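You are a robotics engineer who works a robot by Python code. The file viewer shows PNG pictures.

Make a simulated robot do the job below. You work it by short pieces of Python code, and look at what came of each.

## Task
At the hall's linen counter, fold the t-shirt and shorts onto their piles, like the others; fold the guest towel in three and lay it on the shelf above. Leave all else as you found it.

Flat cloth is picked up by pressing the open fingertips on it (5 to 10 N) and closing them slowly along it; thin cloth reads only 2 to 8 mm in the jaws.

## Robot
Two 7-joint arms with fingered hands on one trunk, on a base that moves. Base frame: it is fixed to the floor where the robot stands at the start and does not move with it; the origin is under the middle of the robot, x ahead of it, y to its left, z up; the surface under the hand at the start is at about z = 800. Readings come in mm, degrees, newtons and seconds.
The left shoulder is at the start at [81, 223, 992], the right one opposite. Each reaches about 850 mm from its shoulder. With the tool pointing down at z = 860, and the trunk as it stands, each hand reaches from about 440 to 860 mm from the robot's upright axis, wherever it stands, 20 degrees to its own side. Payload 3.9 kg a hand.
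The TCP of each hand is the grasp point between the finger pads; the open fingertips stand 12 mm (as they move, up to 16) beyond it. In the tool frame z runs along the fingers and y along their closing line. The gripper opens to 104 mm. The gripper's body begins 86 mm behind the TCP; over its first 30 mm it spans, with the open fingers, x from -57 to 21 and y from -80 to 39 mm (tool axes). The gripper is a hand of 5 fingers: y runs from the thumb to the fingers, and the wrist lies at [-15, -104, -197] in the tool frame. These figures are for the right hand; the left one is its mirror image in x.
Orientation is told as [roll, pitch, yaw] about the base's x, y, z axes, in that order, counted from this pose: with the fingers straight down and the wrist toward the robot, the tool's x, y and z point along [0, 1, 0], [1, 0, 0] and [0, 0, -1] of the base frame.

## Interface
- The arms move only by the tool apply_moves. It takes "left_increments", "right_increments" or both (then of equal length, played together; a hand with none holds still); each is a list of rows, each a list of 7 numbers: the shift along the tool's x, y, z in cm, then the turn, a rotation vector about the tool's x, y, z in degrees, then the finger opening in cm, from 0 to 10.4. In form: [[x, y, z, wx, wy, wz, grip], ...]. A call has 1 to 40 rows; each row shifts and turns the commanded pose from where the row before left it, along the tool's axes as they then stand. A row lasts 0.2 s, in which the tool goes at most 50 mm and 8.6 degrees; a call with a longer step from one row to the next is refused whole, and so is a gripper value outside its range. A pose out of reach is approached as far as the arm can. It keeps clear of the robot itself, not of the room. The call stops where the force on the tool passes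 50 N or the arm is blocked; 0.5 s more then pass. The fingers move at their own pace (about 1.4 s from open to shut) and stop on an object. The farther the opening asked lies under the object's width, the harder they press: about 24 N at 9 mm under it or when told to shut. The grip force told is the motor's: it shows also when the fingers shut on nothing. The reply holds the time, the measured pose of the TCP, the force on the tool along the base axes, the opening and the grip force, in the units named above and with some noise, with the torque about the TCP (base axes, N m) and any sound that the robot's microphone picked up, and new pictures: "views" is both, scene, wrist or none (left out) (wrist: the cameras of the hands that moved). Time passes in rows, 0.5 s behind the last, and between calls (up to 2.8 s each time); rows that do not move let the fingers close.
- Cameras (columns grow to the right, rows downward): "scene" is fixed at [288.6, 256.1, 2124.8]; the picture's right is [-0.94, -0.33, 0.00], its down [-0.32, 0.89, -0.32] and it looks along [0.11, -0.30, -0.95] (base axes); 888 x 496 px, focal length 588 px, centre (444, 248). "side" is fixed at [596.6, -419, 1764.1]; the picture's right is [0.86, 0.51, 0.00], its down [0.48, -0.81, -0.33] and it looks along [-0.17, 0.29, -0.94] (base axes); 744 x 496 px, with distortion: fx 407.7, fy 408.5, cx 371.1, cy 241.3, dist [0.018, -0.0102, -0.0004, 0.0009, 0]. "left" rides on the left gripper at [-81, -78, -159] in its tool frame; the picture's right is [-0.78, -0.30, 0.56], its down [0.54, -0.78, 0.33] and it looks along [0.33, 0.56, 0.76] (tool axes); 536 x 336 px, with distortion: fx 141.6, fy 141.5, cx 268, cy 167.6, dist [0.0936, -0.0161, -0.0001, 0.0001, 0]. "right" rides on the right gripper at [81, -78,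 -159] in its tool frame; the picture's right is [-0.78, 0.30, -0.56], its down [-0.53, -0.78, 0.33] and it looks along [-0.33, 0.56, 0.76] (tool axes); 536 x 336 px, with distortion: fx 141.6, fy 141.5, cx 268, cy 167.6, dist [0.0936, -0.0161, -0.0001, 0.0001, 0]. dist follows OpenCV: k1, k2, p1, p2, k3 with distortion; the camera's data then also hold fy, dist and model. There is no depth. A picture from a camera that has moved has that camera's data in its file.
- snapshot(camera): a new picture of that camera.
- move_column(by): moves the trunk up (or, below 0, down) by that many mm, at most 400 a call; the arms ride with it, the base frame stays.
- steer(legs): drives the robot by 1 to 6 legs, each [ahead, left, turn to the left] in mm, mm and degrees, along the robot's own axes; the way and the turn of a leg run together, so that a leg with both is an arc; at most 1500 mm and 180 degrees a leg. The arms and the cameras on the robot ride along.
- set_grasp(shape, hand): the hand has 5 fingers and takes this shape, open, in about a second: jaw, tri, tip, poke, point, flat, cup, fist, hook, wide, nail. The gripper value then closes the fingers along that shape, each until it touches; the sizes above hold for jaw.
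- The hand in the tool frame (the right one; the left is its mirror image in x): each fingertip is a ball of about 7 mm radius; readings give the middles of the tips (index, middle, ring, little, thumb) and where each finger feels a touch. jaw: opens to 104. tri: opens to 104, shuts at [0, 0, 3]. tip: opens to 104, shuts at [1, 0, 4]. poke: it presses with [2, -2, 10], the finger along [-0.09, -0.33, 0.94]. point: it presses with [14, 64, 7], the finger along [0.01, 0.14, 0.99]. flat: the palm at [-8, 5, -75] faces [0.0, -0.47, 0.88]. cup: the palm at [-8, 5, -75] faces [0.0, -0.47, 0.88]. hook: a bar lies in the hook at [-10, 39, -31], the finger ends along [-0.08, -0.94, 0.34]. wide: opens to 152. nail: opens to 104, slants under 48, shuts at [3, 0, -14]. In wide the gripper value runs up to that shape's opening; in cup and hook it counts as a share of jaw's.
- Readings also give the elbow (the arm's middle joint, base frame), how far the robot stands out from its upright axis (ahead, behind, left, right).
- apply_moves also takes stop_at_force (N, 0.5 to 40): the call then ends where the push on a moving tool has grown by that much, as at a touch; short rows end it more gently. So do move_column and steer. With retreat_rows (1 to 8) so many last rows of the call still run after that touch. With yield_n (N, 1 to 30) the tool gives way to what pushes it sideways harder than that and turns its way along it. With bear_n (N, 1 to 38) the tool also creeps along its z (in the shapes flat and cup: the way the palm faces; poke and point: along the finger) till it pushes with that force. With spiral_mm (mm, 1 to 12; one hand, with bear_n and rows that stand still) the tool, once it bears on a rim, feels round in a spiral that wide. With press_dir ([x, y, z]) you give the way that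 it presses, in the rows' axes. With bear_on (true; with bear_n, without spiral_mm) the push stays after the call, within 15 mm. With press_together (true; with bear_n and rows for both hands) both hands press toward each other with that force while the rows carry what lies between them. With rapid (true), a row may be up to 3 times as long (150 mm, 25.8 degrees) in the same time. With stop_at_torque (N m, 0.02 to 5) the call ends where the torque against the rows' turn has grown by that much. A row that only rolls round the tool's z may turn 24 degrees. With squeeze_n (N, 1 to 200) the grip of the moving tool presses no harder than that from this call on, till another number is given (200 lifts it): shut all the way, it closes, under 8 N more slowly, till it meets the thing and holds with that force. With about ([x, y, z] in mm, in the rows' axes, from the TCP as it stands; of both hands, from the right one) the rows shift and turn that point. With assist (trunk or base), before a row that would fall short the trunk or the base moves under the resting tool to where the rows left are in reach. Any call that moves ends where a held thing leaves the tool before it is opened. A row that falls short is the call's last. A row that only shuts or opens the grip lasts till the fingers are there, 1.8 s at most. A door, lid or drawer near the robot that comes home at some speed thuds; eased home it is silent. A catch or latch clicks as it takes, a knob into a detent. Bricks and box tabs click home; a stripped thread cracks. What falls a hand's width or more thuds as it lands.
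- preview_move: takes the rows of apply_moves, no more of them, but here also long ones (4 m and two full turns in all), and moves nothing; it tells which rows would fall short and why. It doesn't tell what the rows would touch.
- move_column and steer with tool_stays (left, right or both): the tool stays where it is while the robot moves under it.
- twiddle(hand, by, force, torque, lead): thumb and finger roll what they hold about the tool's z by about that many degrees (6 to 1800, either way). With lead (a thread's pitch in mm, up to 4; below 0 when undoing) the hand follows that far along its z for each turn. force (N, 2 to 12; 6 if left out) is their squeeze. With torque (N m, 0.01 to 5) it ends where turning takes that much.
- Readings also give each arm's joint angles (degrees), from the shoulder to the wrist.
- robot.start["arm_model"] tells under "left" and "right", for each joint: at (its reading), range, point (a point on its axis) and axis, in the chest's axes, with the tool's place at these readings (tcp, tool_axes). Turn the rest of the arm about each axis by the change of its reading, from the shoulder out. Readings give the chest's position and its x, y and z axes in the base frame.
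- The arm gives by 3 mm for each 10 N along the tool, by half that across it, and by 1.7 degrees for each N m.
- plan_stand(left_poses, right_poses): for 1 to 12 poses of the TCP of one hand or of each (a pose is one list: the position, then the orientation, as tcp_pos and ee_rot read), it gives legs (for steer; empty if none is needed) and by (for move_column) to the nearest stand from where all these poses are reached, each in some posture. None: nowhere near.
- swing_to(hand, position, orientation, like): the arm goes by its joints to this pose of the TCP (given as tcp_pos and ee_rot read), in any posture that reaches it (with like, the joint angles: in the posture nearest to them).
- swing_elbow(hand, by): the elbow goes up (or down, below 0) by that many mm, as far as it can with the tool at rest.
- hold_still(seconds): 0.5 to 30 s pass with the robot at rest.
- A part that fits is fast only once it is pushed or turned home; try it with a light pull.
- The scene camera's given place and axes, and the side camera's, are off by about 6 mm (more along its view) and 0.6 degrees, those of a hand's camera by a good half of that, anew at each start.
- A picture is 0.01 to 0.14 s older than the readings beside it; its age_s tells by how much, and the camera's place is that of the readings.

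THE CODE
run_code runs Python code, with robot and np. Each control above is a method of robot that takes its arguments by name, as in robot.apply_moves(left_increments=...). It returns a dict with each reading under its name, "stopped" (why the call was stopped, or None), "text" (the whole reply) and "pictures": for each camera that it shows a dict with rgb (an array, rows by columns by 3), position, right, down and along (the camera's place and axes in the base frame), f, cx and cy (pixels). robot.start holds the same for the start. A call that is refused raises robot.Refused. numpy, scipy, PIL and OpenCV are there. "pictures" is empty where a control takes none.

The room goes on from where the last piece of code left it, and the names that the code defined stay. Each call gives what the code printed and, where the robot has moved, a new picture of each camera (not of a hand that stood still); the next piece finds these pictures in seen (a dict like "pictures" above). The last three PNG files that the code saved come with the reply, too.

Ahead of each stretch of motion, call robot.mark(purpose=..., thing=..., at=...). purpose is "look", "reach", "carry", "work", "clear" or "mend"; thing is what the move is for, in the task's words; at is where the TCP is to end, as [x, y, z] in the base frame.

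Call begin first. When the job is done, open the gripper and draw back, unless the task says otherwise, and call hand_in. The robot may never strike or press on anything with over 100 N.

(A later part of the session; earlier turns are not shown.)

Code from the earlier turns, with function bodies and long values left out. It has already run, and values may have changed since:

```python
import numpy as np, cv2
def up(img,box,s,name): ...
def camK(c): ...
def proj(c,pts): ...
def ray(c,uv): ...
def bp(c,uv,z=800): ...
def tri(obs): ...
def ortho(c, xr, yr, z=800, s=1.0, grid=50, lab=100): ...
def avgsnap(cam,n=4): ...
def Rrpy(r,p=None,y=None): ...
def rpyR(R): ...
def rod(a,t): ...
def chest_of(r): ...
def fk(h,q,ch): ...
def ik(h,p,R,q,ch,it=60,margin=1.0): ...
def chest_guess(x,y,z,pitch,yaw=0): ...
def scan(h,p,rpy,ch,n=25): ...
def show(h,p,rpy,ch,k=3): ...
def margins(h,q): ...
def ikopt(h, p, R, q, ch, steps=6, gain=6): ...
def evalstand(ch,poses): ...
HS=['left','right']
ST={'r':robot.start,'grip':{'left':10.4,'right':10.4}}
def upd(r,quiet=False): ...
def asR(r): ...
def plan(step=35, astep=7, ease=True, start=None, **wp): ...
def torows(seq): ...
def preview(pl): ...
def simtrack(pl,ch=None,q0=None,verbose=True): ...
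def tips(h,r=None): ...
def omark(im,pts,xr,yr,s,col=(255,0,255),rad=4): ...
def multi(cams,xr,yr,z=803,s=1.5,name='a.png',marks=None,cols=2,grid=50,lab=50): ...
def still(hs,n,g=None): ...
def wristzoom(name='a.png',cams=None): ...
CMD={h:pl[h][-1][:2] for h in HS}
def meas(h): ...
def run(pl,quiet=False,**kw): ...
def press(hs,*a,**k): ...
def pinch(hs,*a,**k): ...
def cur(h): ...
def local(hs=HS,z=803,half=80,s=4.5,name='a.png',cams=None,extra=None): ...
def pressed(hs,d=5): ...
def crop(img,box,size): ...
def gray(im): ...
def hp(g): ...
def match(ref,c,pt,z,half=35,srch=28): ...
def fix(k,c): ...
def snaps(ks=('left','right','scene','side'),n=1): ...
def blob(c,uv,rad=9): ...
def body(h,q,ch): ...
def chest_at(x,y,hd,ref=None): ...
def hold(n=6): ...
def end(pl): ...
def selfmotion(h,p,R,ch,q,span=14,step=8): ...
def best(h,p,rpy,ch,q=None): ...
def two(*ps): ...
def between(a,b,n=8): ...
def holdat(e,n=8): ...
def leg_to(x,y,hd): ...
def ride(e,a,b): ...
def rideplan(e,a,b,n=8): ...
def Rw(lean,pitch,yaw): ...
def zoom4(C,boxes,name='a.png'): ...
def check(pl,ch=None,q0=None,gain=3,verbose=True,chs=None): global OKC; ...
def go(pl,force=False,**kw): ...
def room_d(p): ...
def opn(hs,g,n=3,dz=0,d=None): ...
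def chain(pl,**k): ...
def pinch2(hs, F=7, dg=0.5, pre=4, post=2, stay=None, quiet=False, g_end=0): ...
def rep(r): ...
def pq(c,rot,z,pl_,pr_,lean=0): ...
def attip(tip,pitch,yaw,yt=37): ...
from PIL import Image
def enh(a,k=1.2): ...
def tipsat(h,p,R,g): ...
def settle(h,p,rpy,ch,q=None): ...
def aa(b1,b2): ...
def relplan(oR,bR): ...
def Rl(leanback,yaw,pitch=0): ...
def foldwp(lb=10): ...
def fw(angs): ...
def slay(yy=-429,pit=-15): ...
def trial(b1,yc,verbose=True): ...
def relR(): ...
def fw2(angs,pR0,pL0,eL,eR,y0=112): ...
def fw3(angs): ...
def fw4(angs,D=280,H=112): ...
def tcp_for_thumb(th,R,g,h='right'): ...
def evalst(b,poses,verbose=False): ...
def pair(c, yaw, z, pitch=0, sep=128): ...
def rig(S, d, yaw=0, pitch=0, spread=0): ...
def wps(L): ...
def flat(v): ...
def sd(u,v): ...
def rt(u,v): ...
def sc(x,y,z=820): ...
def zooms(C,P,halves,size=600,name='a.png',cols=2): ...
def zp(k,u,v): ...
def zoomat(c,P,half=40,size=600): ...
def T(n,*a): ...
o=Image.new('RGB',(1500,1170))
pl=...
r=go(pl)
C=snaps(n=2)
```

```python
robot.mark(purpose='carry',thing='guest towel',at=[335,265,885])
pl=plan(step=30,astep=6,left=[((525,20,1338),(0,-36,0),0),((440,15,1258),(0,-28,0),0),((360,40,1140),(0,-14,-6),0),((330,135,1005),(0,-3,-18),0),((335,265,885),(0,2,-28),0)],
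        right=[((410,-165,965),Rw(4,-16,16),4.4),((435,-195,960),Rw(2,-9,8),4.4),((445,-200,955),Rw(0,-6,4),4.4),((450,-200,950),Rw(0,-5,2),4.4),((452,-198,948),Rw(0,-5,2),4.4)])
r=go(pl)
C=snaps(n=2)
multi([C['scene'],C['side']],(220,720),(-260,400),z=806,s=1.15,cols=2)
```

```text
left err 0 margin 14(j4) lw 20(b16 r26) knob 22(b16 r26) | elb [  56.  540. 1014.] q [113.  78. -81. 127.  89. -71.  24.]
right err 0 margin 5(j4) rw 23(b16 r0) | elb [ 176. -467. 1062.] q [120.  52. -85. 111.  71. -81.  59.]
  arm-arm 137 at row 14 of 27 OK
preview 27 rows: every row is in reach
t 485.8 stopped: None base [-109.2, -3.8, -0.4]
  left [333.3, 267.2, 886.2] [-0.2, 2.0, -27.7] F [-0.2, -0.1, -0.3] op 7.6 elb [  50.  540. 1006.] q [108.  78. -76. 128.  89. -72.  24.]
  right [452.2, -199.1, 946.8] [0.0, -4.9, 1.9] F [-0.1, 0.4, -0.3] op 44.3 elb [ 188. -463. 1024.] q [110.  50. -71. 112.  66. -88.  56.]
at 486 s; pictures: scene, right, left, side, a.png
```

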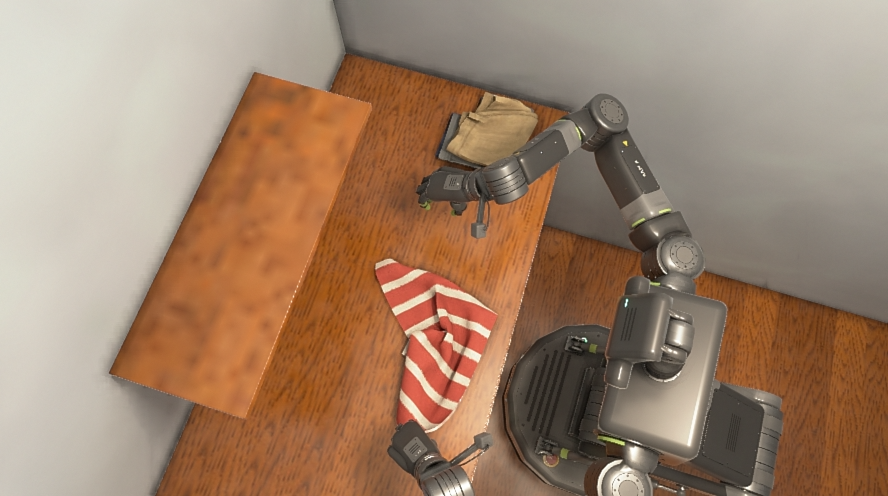

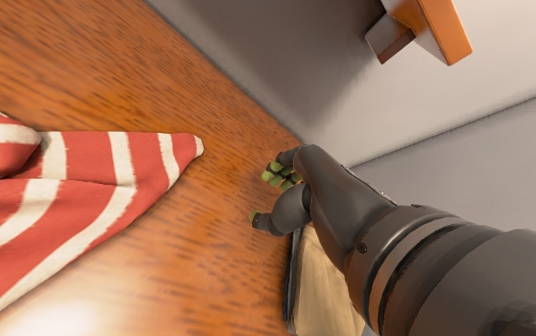

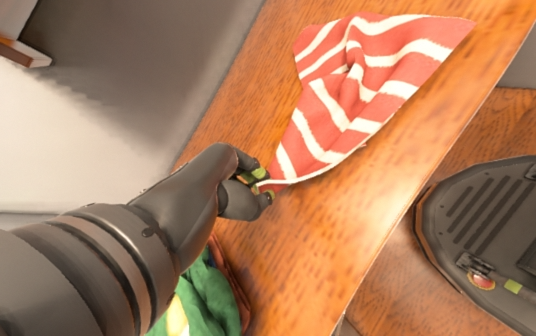

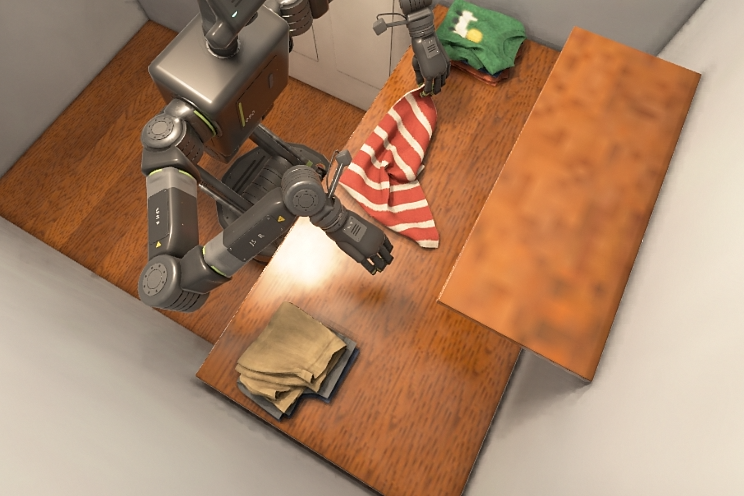

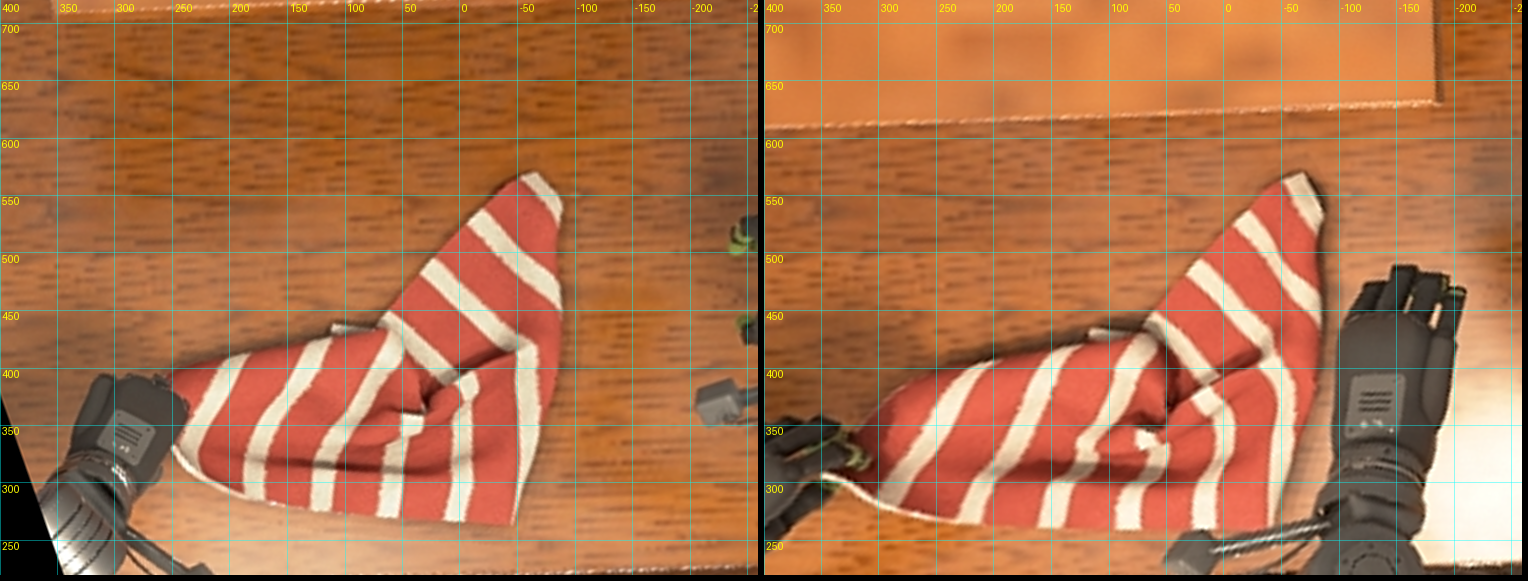

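```python
C=snaps(n=4)
o=Image.new('RGB',(1500,1300))
o.paste(Image.fromarray(C['left']['rgb']).crop((240,0,490,200)).resize((875,700),Image.LANCZOS),(0,0))
o.paste(Image.fromarray(C['right']['rgb']).crop((0,100,220,320)).resize((620,620),Image.LANCZOS),(880,0))
o.paste(Image.fromarray(C['side']['rgb']).crop((325,80,455,255)).resize((446,600),Image.LANCZOS),(0,700))
o.paste(Image.fromarray(C['scene']['rgb']).crop((360,250,510,440)).resize((474,600),Image.LANCZOS),(460,700))
o.save('a.png')
```

```text
at 486 s; pictures: a.png
```

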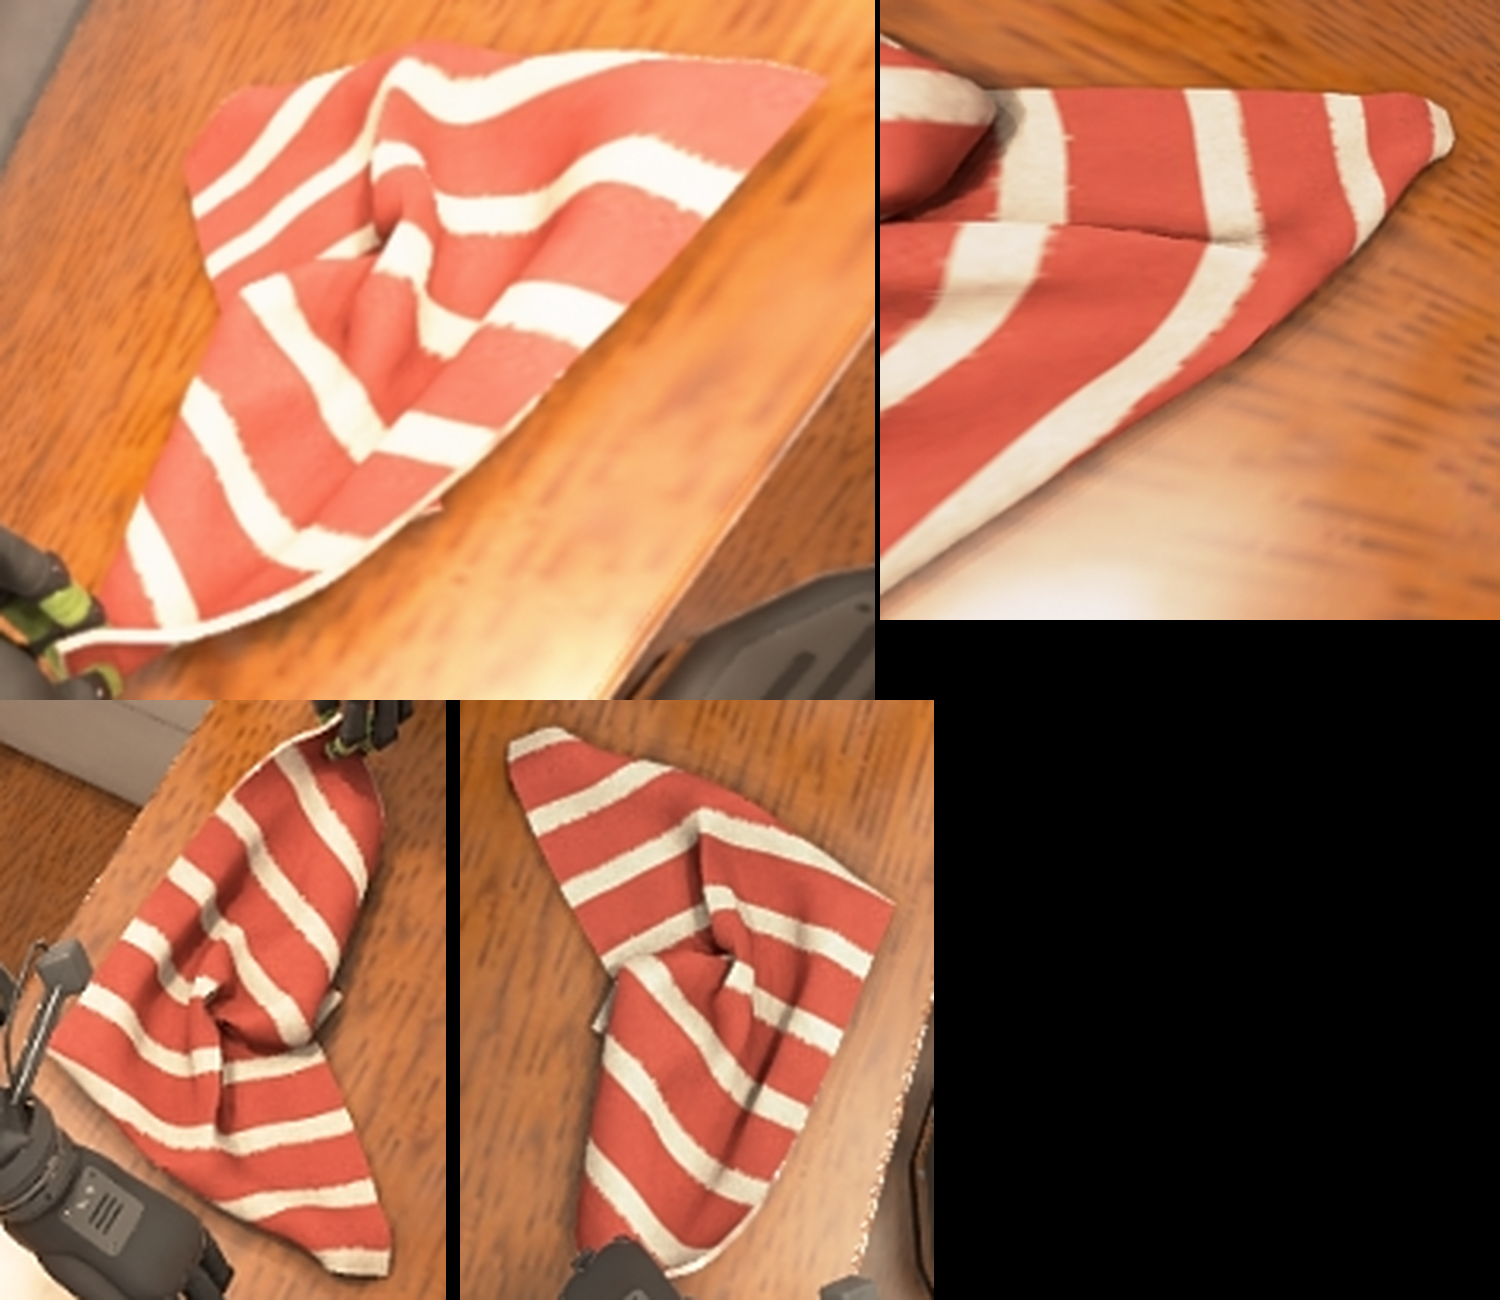

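```python
multi([C['scene'],C['side'],C['right']],(470,600),(-130,10),z=804,s=3.6,cols=3,grid=10,lab=20)
ch=chest_of(ST['r'])
for yaw in (100,115,127):
  for lb in (0,8,15):
    R=Rl(lb,yaw,-4);q,e=settle('right',(540,-62,815),R,ch)
    print(yaw,lb,round(e,1),margins('right',q).round(),q.round(),fk('right',q,ch)[2][3].round())
```

```text
100 0 0.0 [71. 36. 76. 36. 52. 28. 96.] [ 99.  13. -71.  38. 112. -87. -76.] [ 291. -277.  974.]
100 8 0.1 [73. 42. 76. 51. 55. 37. 99.] [ 97.  19. -71.  53. 109. -78. -73.] [ 282. -313.  965.]
100 15 0.0 [ 74.  47.  76.  61.  58.  43. 101.] [ 96.  24. -71.  63. 106. -72. -71.] [ 273. -337.  960.]
115 0 5.2 [65. 18. 75.  1. 52. 13. 68.] [ 105.   -5.  -72.    3.  112. -102. -104.] [ 293. -176. 1006.]
115 8 0.1 [70. 34. 74. 34. 51. 25. 80.] [100.  11. -73.  36. 113. -90. -92.] [ 293. -266.  982.]
115 15 0.1 [71. 40. 74. 48. 54. 32. 84.] [ 99.  17. -73.  50. 110. -83. -88.] [ 286. -302.  974.]
127 0 21.8 [67. 25. 74. 16. 51. 10. 67.] [ 103.    2.  -73.   18.  113. -105. -105.] [ 296. -214.  995.]
127 8 0.5 [65. 19. 71.  5. 52. 12. 58.] [ 105.   -4.  -76.    7.  112. -103. -114.] [ 294. -183. 1006.]
127 15 0.1 [68. 34. 71. 37. 53. 23. 70.] [ 102.   11.  -76.   39.  111.  -92. -102.] [ 293. -265.  989.]
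at 486 s; pictures: a.png
```

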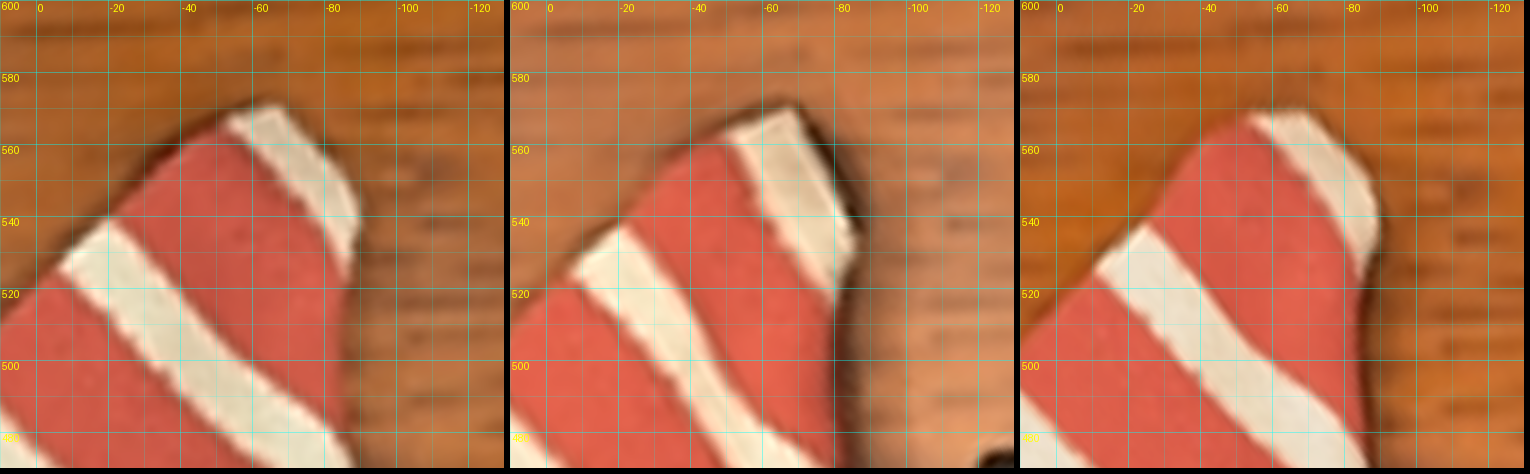

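```python
RR=Rl(12,124,-8)
tr=tcp_for_thumb((558,-87,813),RR,4.0);print(tr,(tr+RR@np.array([6,27.5,4])).round(1),(tr+RR@np.array([-11,27,3.5])).round(1))
robot.mark(purpose='reach',thing='guest towel',at=list(tr.round()))
pl=plan(step=30,astep=7.5,right=[((505,-125,915),Rl(8,70,-6),4.0),(tr+[-3,-4,50],Rl(12,115,-8),4.0),(tr+[0,0,16],RR,4.0)])
r=go(pl)
C=snaps(n=2)
local(['right'],z=804,half=60,s=4.5,name='b.png',cams={'right':C['right']});print(tips('right').round())
```

```text
[541.91959728 -64.7694797  816.53194217] [521.9 -45.1 812.1] [535.9 -36.  815.5]
right err 0 margin 18(j6) shelf 29(b11 r16) | elb [ 296. -241. 1000.] q [ 104.    7.  -75.   26.  116.  -97. -105.]
  arm-arm 288 at row 18 of 19 OK
preview 19 rows: every row is in reach
t 490.2 stopped: None base [-109.2, -3.8, -0.4]
  left [333.4, 267.6, 886.1] [-0.2, 2.0, -27.7] F [0.1, -1.3, -0.5] op 7.6 elb [  55.  542. 1011.] q [108.  78. -76. 128.  88. -72.  24.]
  right [539.9, -62.4, 832.4] [-10.1, -1.2, 124.7] F [-0.3, -0.7, 0.4] op 38.4 elb [ 294. -242.  989.] q [ 101.    6.  -65.   27.  106.  -99. -104.]
[[520. -43. 828.]
 [533. -34. 831.]
 [547. -23. 838.]
 [557. -16. 852.]
 [556. -85. 828.]]
at 490 s; pictures: scene, right, side, b.png
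```

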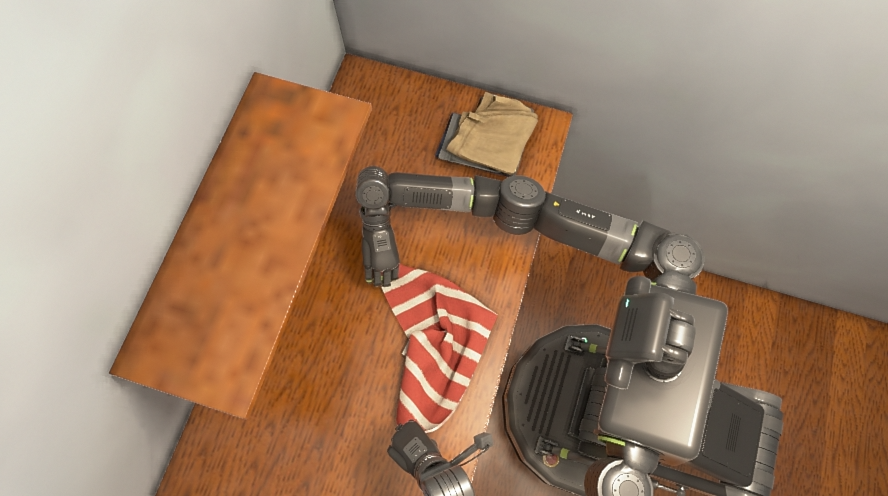

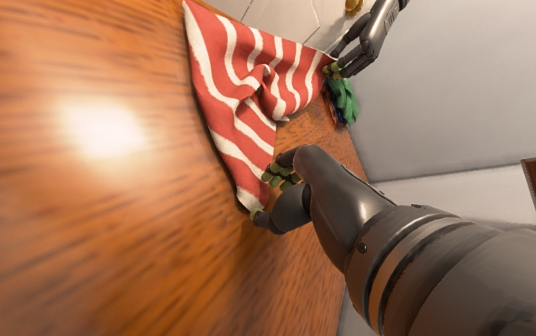

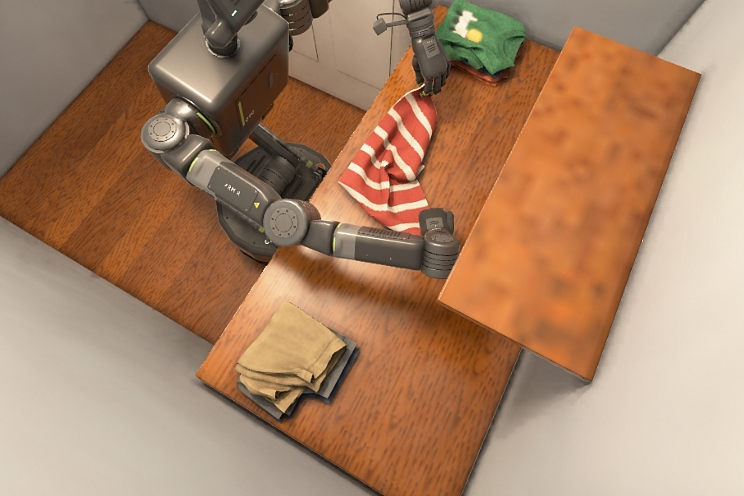

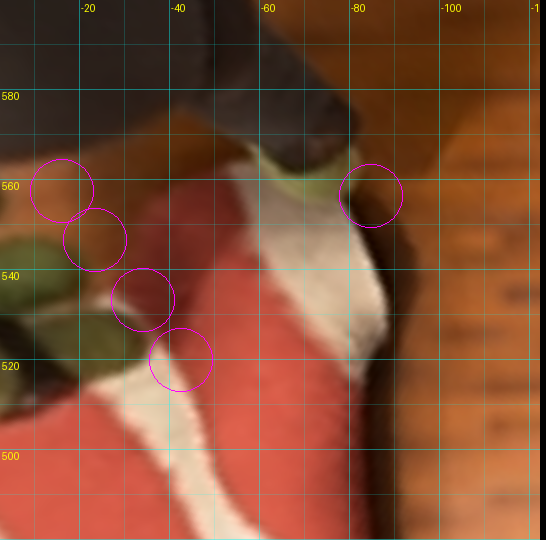

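```python
RR=Rl(12,124,-10)
tr=tcp_for_thumb((559,-89,813),RR,4.2)
pl=plan(step=12,right=[(tr,RR,4.2)])
r=go(pl,force=True)
if r:
    robot.mark(purpose='work',thing='guest towel',at=list(tr.round()))
    r=pinch(['right'],F=7,pre=2)
    print(tips('right').round())
    C=snaps(('left','right','side'),n=3)
    zooms(C,tr,{'right':45,'side':40})
```

```text
right err 0 margin 15(j6)  | elb [ 295. -226.  991.] q [ 101.    4.  -68.   19.  109. -100. -109.]
  arm-arm 292 at row 0 of 2 OK
preview 2 rows: every row is in reach
t 491.1 stopped: None base [-109.2, -3.8, -0.4]
  left [333.4, 267.7, 886.1] [-0.2, 2.0, -27.7] F [0.2, -0.4, -0.1] op 7.6 elb [  55.  542. 1011.] q [108.  78. -76. 128.  89. -72.  24.]
  right [543.4, -68.5, 816.9] [-10.0, -3.2, 125.1] F [-1.0, 0.0, 1.1] op 39.6 elb [ 294. -230.  988.] q [ 101.    4.  -64.   20.  106. -100. -109.]
t 494.7 stopped: None base [-109.2, -3.8, -0.4]
  left [332.7, 268.3, 886.8] [-0.2, 2.0, -27.7] F [-0.3, 0.7, 0.0] op 7.6 elb [  52.  541. 1008.] q [108.  78. -76. 128.  89. -72.  24.]
  right [543.5, -64.1, 813.8] [-10.3, -3.6, 125.3] F [1.4, 2.2, 8.3] op 7.9 elb [ 294. -225.  987.] q [ 100.    3.  -64.   19.  106. -100. -110.]
[[531. -56. 810.]
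 [546. -49. 813.]
 [562. -42. 820.]
 [572. -34. 833.]
 [545. -69. 814.]]
at 495 s; pictures: scene, right, side, a.png
```

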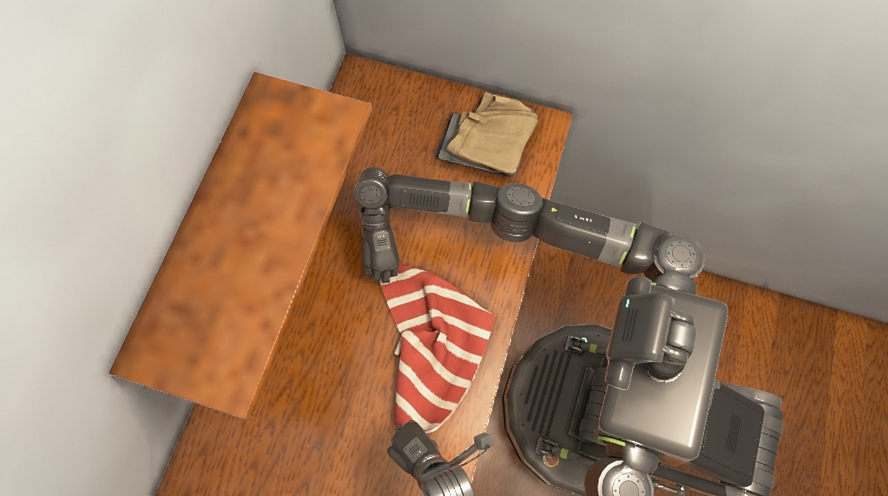

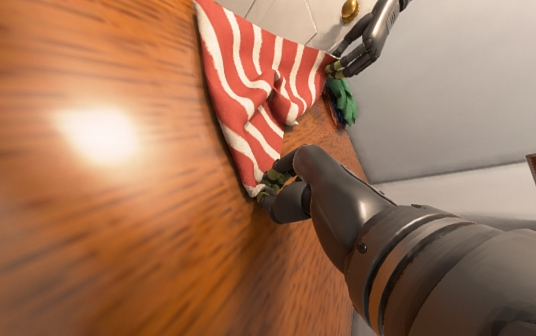

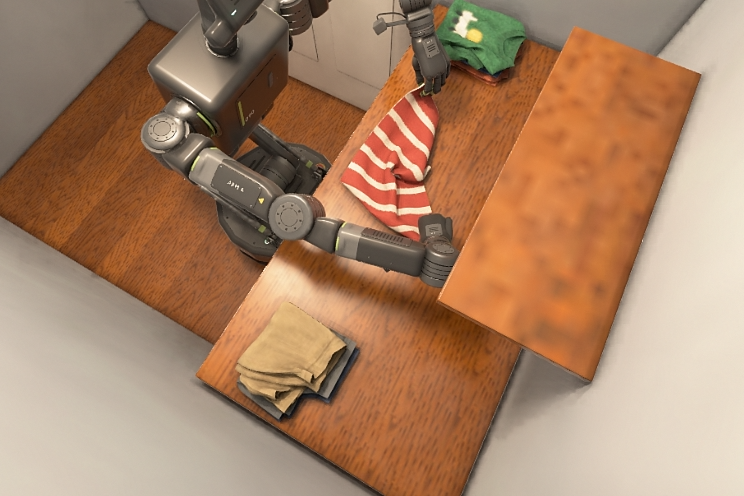

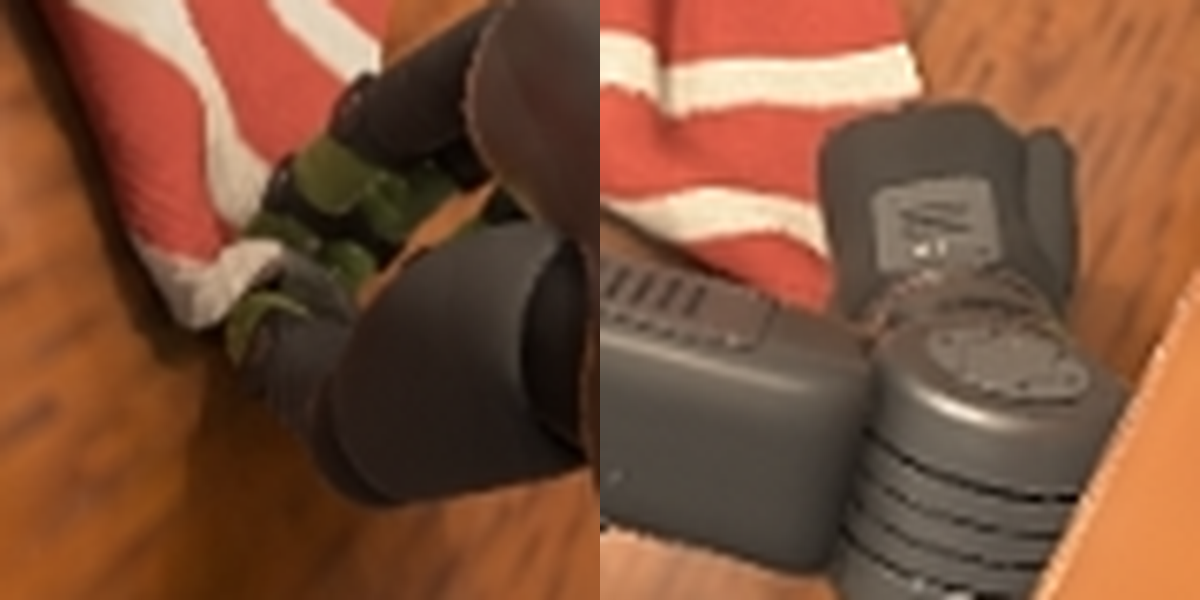

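```python
robot.mark(purpose='work',thing='guest towel',at=[405,-225,1135])
pl=plan(step=26,astep=6,start=pressed(['right']),
  left=[((345,262,915),(0,0,-30),0),((375,250,1010),(0,-6,-40),0),((405,240,1135),(0,-14,-50),0)],
  right=[((530,-78,860),Rl(12,116,-10),0),((465,-160,1000),Rl(8,84,-12),0),((405,-225,1135),Rl(0,52,-14),0)])
r=go(pl,force=True)
C=snaps(n=2)
```

```text
left err 0 margin 17(j4) lw 18(b16 r0) knob 18(b16 r0) | elb [ 152.  486. 1080.] q [126.  55. -62.  87. 111. -85.  -6.]
right err 0 margin 16(j6) shelf 36(b11 r3) | elb [ 152. -476. 1085.] q [126.  54. -63.  86. 113. -84.  -8.]
  arm-arm 292 at row 2 of 18 OK
preview 18 rows: every row is in reach
t 498.8 stopped: None base [-109.2, -3.8, -0.4]
  left [406.2, 235.4, 1132.5] [0.2, -13.9, -50.0] F [-0.3, -1.2, 0.3] op 6.9 elb [ 151.  484. 1081.] q [126.  56. -62.  88. 111. -85.  -6.]
  right [406.3, -228.3, 1136.8] [0.1, -13.4, 51.9] F [0.2, -0.6, 0.0] op 3.3 elb [ 175. -465. 1067.] q [119.  51. -51.  85. 107. -91.  -6.]
at 499 s; pictures: scene, right, left, side
```

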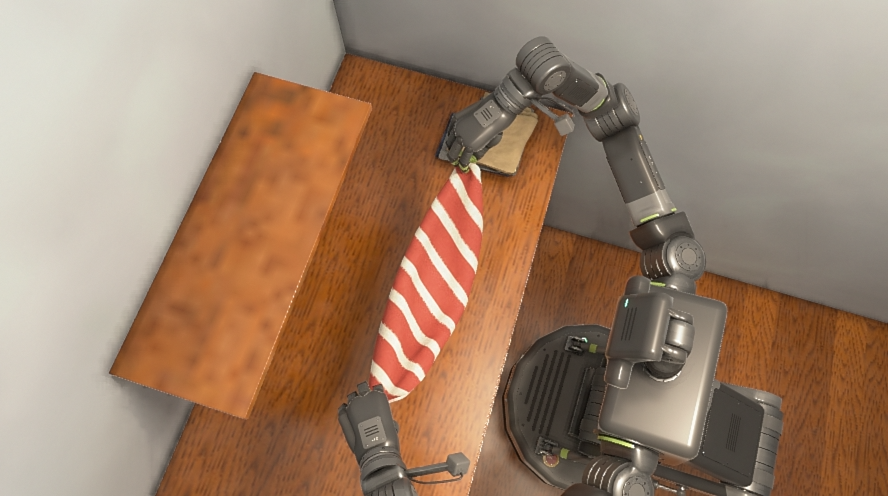

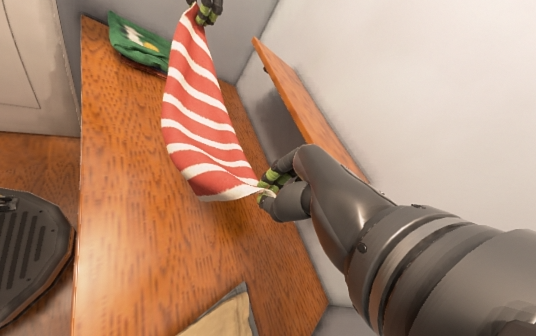

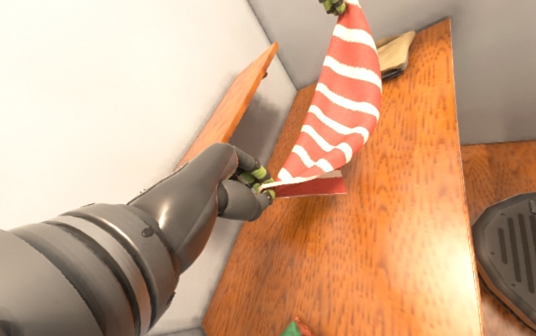

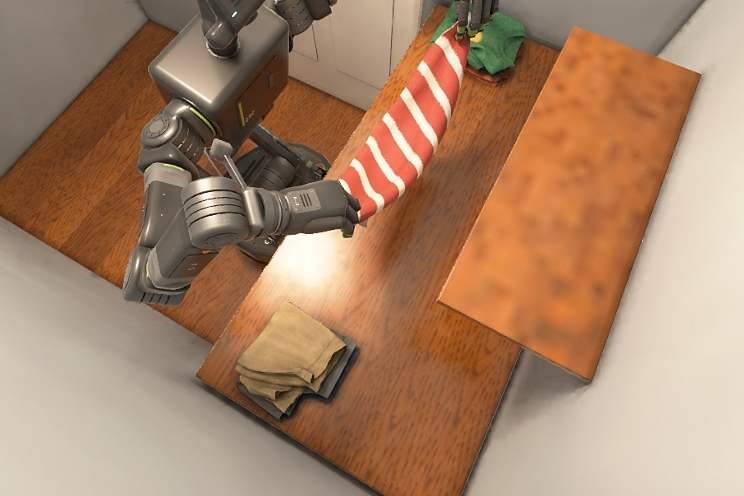

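```python
C=snaps(n=3)
o=Image.new('RGB',(1500,1200))
o.paste(Image.fromarray(C['left']['rgb']).crop((240,60,400,220)).resize((600,600),Image.LANCZOS),(0,0))
o.paste(Image.fromarray(C['right']['rgb']).crop((140,70,300,230)).resize((600,600),Image.LANCZOS),(600,0))
o.paste(Image.fromarray(C['side']['rgb']).crop((300,20,520,240)).resize((600,600),Image.LANCZOS),(0,600))
o.paste(Image.fromarray(C['scene']['rgb']).crop((300,150,560,410)).resize((600,600),Image.LANCZOS),(600,600))
o.crop((0,0,1200,1200)).save('a.png')
```

```text
at 499 s; pictures: a.png
```

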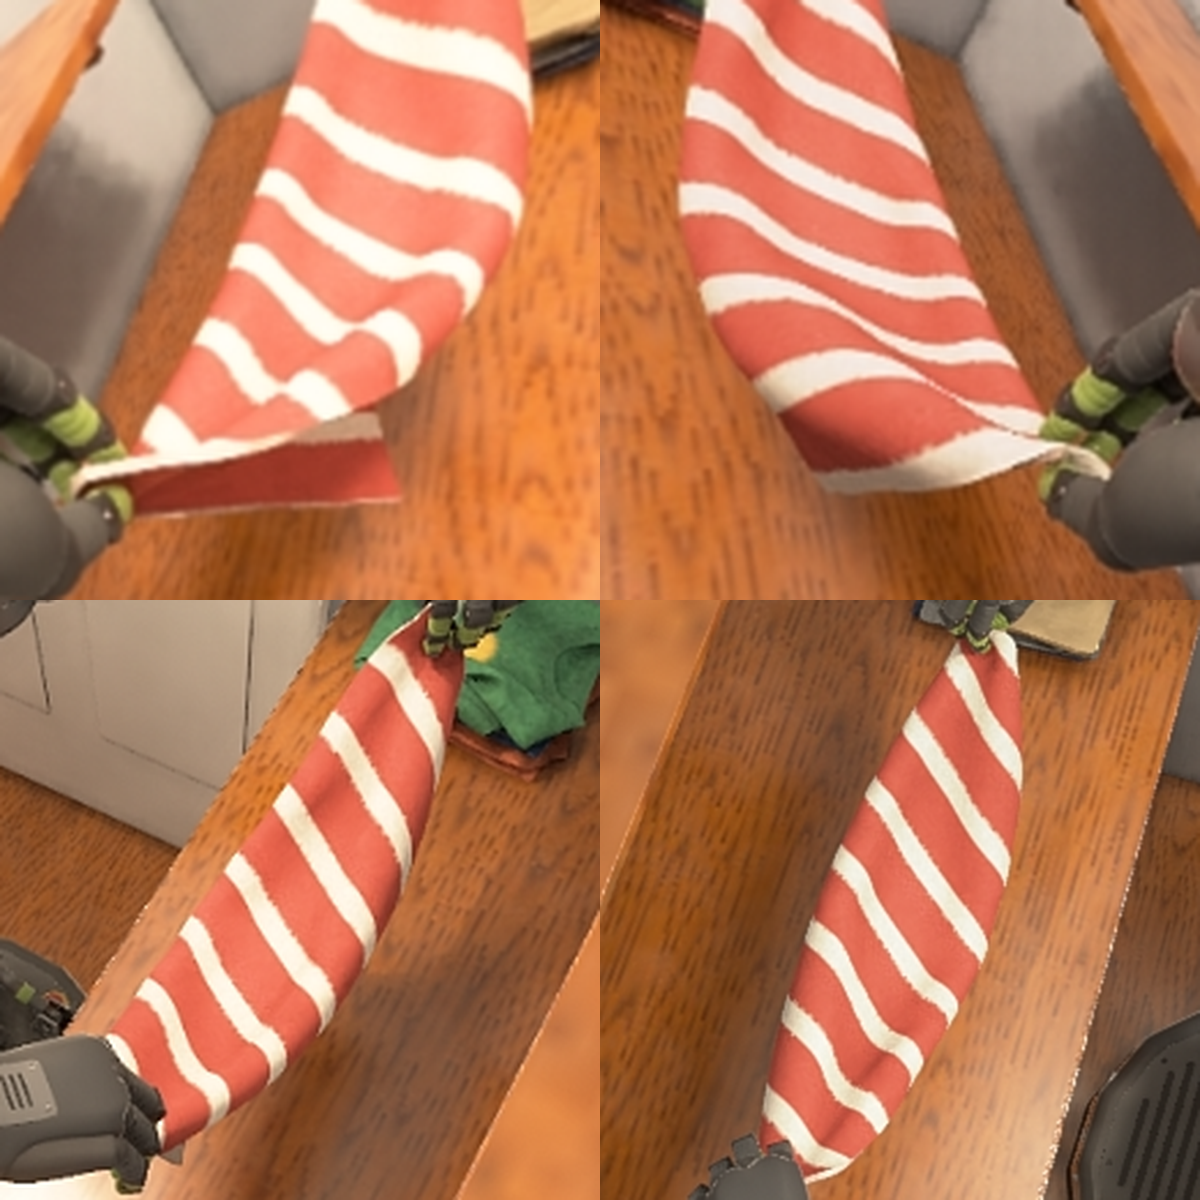

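```python
def onray(c,uv,P,L):
    a=bp(c,uv,1100);b=bp(c,uv,800);ts=np.linspace(0,1,301);X=np.ravel(a)+np.outer(ts,np.ravel(b)-np.ravel(a));d=np.linalg.norm(X-P,axis=1);return X[np.argmin(abs(d-L))].round()
print('D',onray(C['right'],(140+225*160/600-.5,70+490*160/600-.5),meas('right')[0],275),'B',onray(C['left'],(240+402*160/600-.5,60+497*160/600-.5),meas('left')[0],275))
robot.mark(purpose='work',thing='guest towel',at=[650,-232,836])
P=[(402,1082),(450,1035),(530,958),(600,890),(650,836)]
pl=plan(step=24,left=[((x,238,z),Rl(k*2.5,-50,-14+k*1.5),0) for k,(x,z) in enumerate(P)],right=[((x,-232,z+2),Rl(k*2.5,50,-14+k*1.5),0) for k,(x,z) in enumerate(P)])
r=go(pl)
C=snaps(n=2)
multi([C['scene'],C['side']],(260,720),(-300,300),z=806,s=1.25,cols=2)
```

```text
D [ 417. -136.  878.] B [399. 123. 882.]
left err 0 margin 31(j6) pile 26(b16 r18) | elb [250. 391. 960.] q [ 95.  34. -66.  49. 101. -56. -49.]
right err 0 margin 26(j6) rw 35(b16 r3) | elb [ 250. -383.  957.] q [ 94.  32. -63.  48.  99. -57. -48.]
  arm-arm 330 at row 8 of 19 OK
preview 19 rows: every row is in reach
t 503.7 stopped: None base [-109.2, -3.8, -0.4]
  left [644.9, 237.6, 835.7] [7.8, -14.1, -51.7] F [-0.2, 0.2, -0.4] op 6.9 elb [243. 394. 963.] q [ 96.  35. -68.  50. 103. -55. -48.]
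  right [651.3, -230.7, 839.1] [-8.1, -14.5, 51.5] F [-0.6, -0.1, 0.2] op 2.7 elb [ 248. -382.  951.] q [ 92.  32. -58.  48.  95. -58. -48.]
at 504 s; pictures: scene, right, left, side, a.png
```

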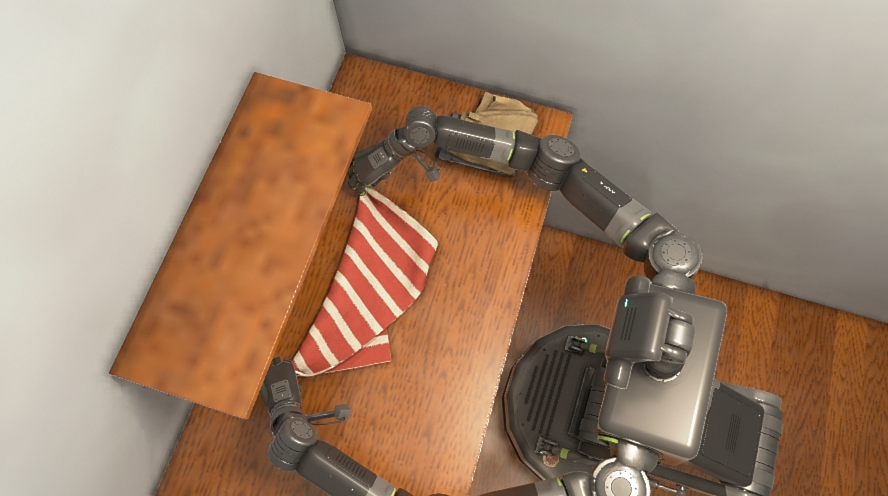

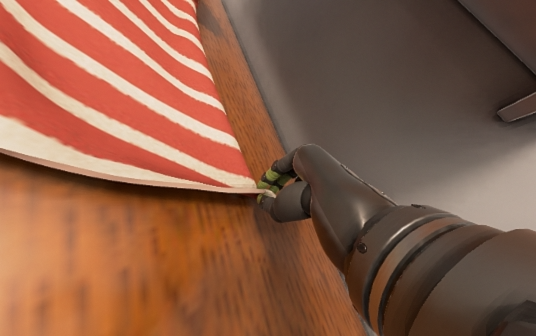

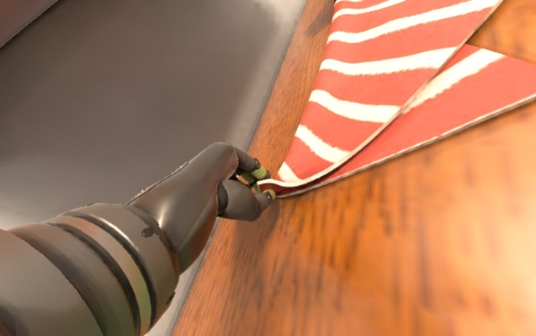

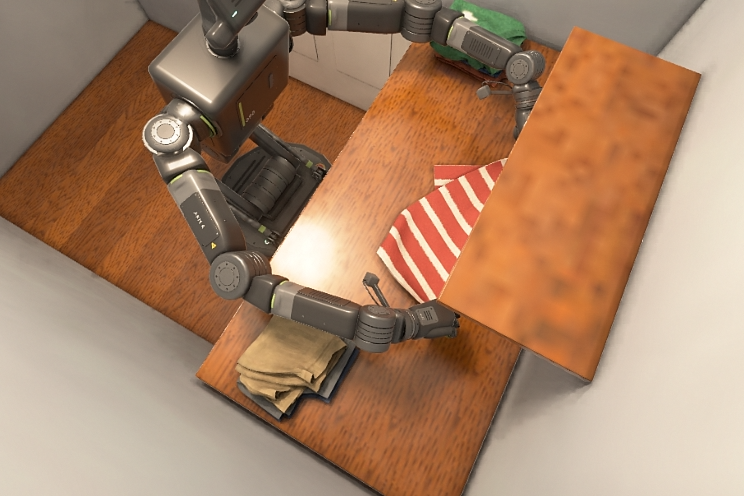

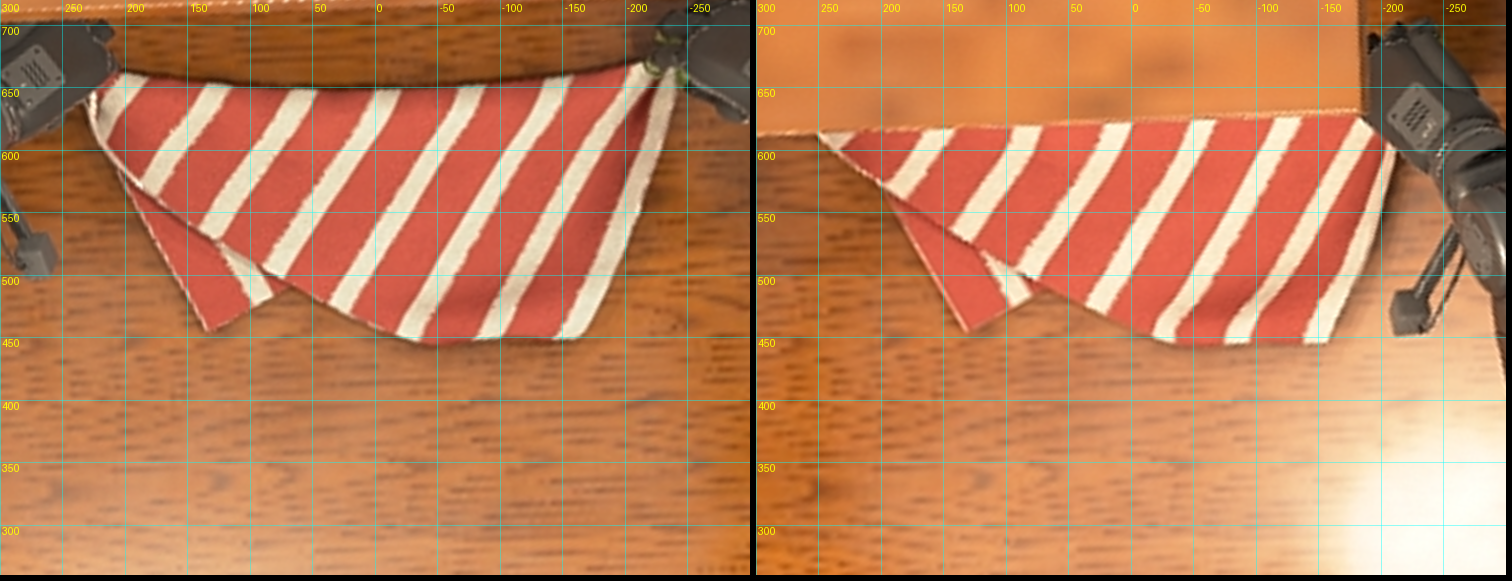

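```python
robot.mark(purpose='work',thing='guest towel',at=[728,-232,845])
pl=plan(step=22,left=[((726,238,843),Rl(30,-46,-8),0)],right=[((728,-232,845),Rl(30,46,-8),0)])
r=go(pl)
C=snaps(n=2)
multi([C['scene'],C['side']],(360,720),(-300,300),z=806,s=1.25,cols=2)
```

```text
left err 0 margin 36(j4) pile 21(b16 r2) | elb [264. 357. 937.] q [ 91.  27. -57.  38. 104. -38. -70.]
right err 0 margin 34(j4) pile 48(b16 r5) | elb [ 266. -343.  933.] q [ 89.  24. -50.  36.  98. -41. -70.]
  arm-arm 330 at row 0 of 6 OK
preview 6 rows: every row is in reach
t 505.5 stopped: None base [-109.2, -3.8, -0.4]
  left [728.4, 238.9, 843.0] [23.8, -27.7, -53.4] F [-0.1, -0.4, 0.1] op 6.9 elb [264. 355. 943.] q [ 92.  27. -60.  36. 109. -38. -71.]
  right [726.3, -230.6, 844.0] [-24.0, -27.5, 53.9] F [-0.6, 0.7, -0.9] op 2.5 elb [ 263. -344.  929.] q [ 89.  25. -50.  37.  97. -41. -69.]
at 506 s; pictures: scene, right, left, side, a.png
```

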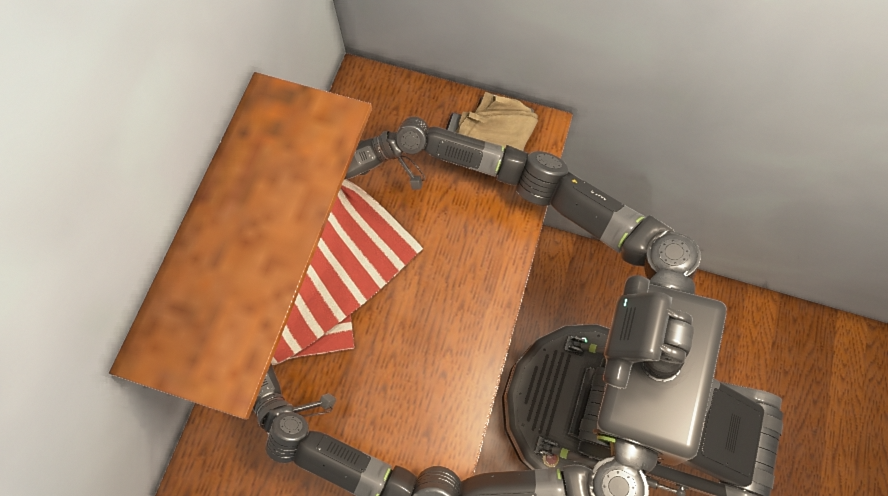

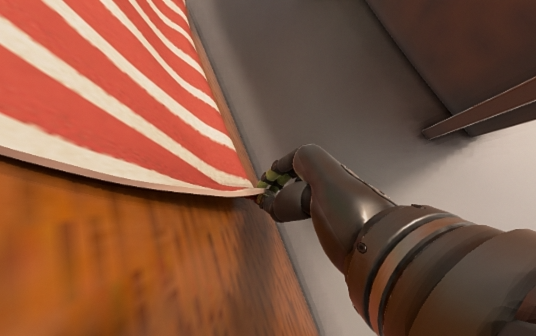

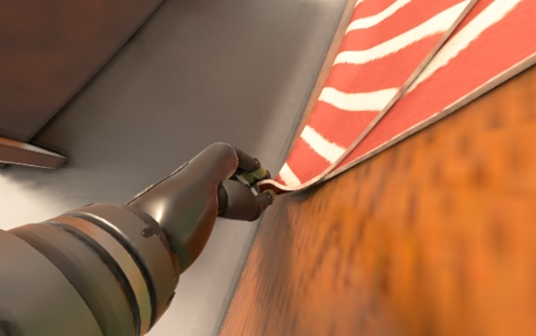

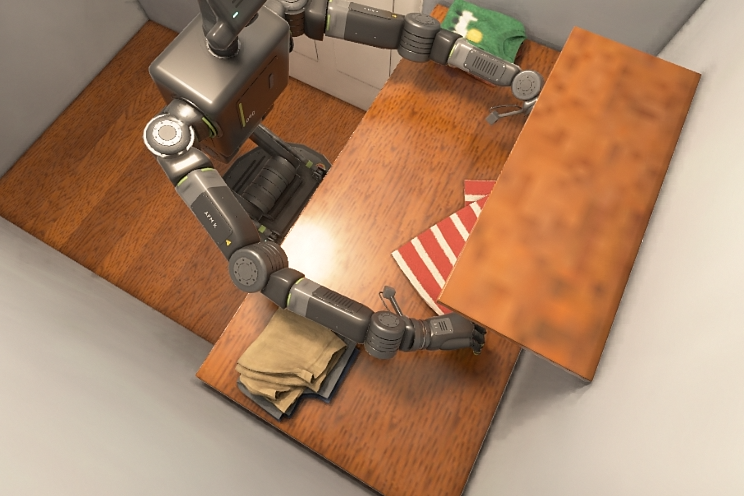

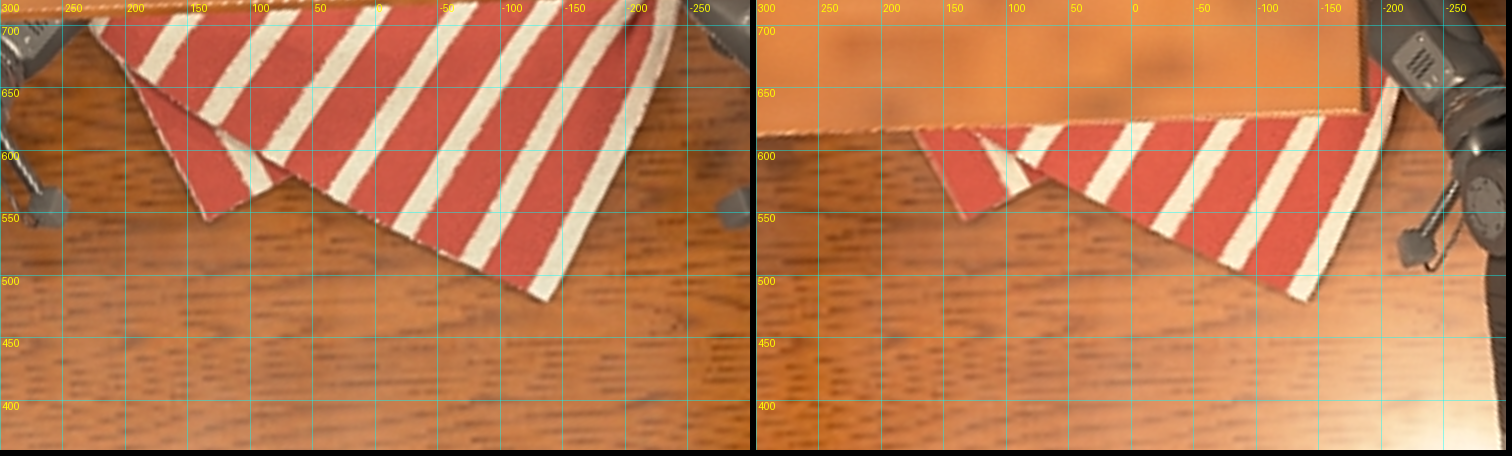

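```python
p,R=meas('left')
RL=Rrpy(0,-3,24)
tl=tcp_for_thumb((474,-148,813),RL,4.4);print(tl)
robot.mark(purpose='reach',thing='guest towel',at=list(tl.round()))
pr,Rr=meas('right')
pl={'left':[(*cur('left'),0)]+[(p+[0,0,-2*k],R,3.2) for k in (1,2,3)],'right':[(*cur('right'),0)]*4}
pl=chain(pl,step=36,left=[(p+[-14,16,34],Rl(30,-42,-8),4.4),((590,130,895),Rl(14,-15,-6),4.4),((505,-90,880),Rl(2,18,-4),4.4),(tl+[0,0,18],RL,4.4)],
   right=[(pr,Rr,0),(pr+[-2,0,0],Rl(24,48,-8),0),(pr+[-8,0,0],Rl(14,50,-8),0),(pr+[-10,0,0],Rl(12,50,-8),0)])
r=go(pl)
C=snaps(n=2)
local(['left'],z=803,half=60,s=4.5,name='b.png',cams={'left':C['left']});print(tips('left').round())
```

```text
[ 500.7692237  -136.08157373  817.53979931]
left err 0 margin 7(j2) pile 18(b16 r4) | elb [ 279.  113. 1027.] q [110. -16. -93.  56.  57. -94.  95.]
right err 17 margin 1(j4) pile 44(b16 r4) | elb [ 287. -304.  983.] q [100.  17. -58.  18. 100. -58. -66.]
  arm-arm 11 at row 19 of 20 NOT OK
not run
[[733. 225. 843.]
 [742. 239. 850.]
 [748. 254. 856.]
 [752. 263. 872.]
 [726. 240. 842.]]
at 506 s; pictures: b.png
```

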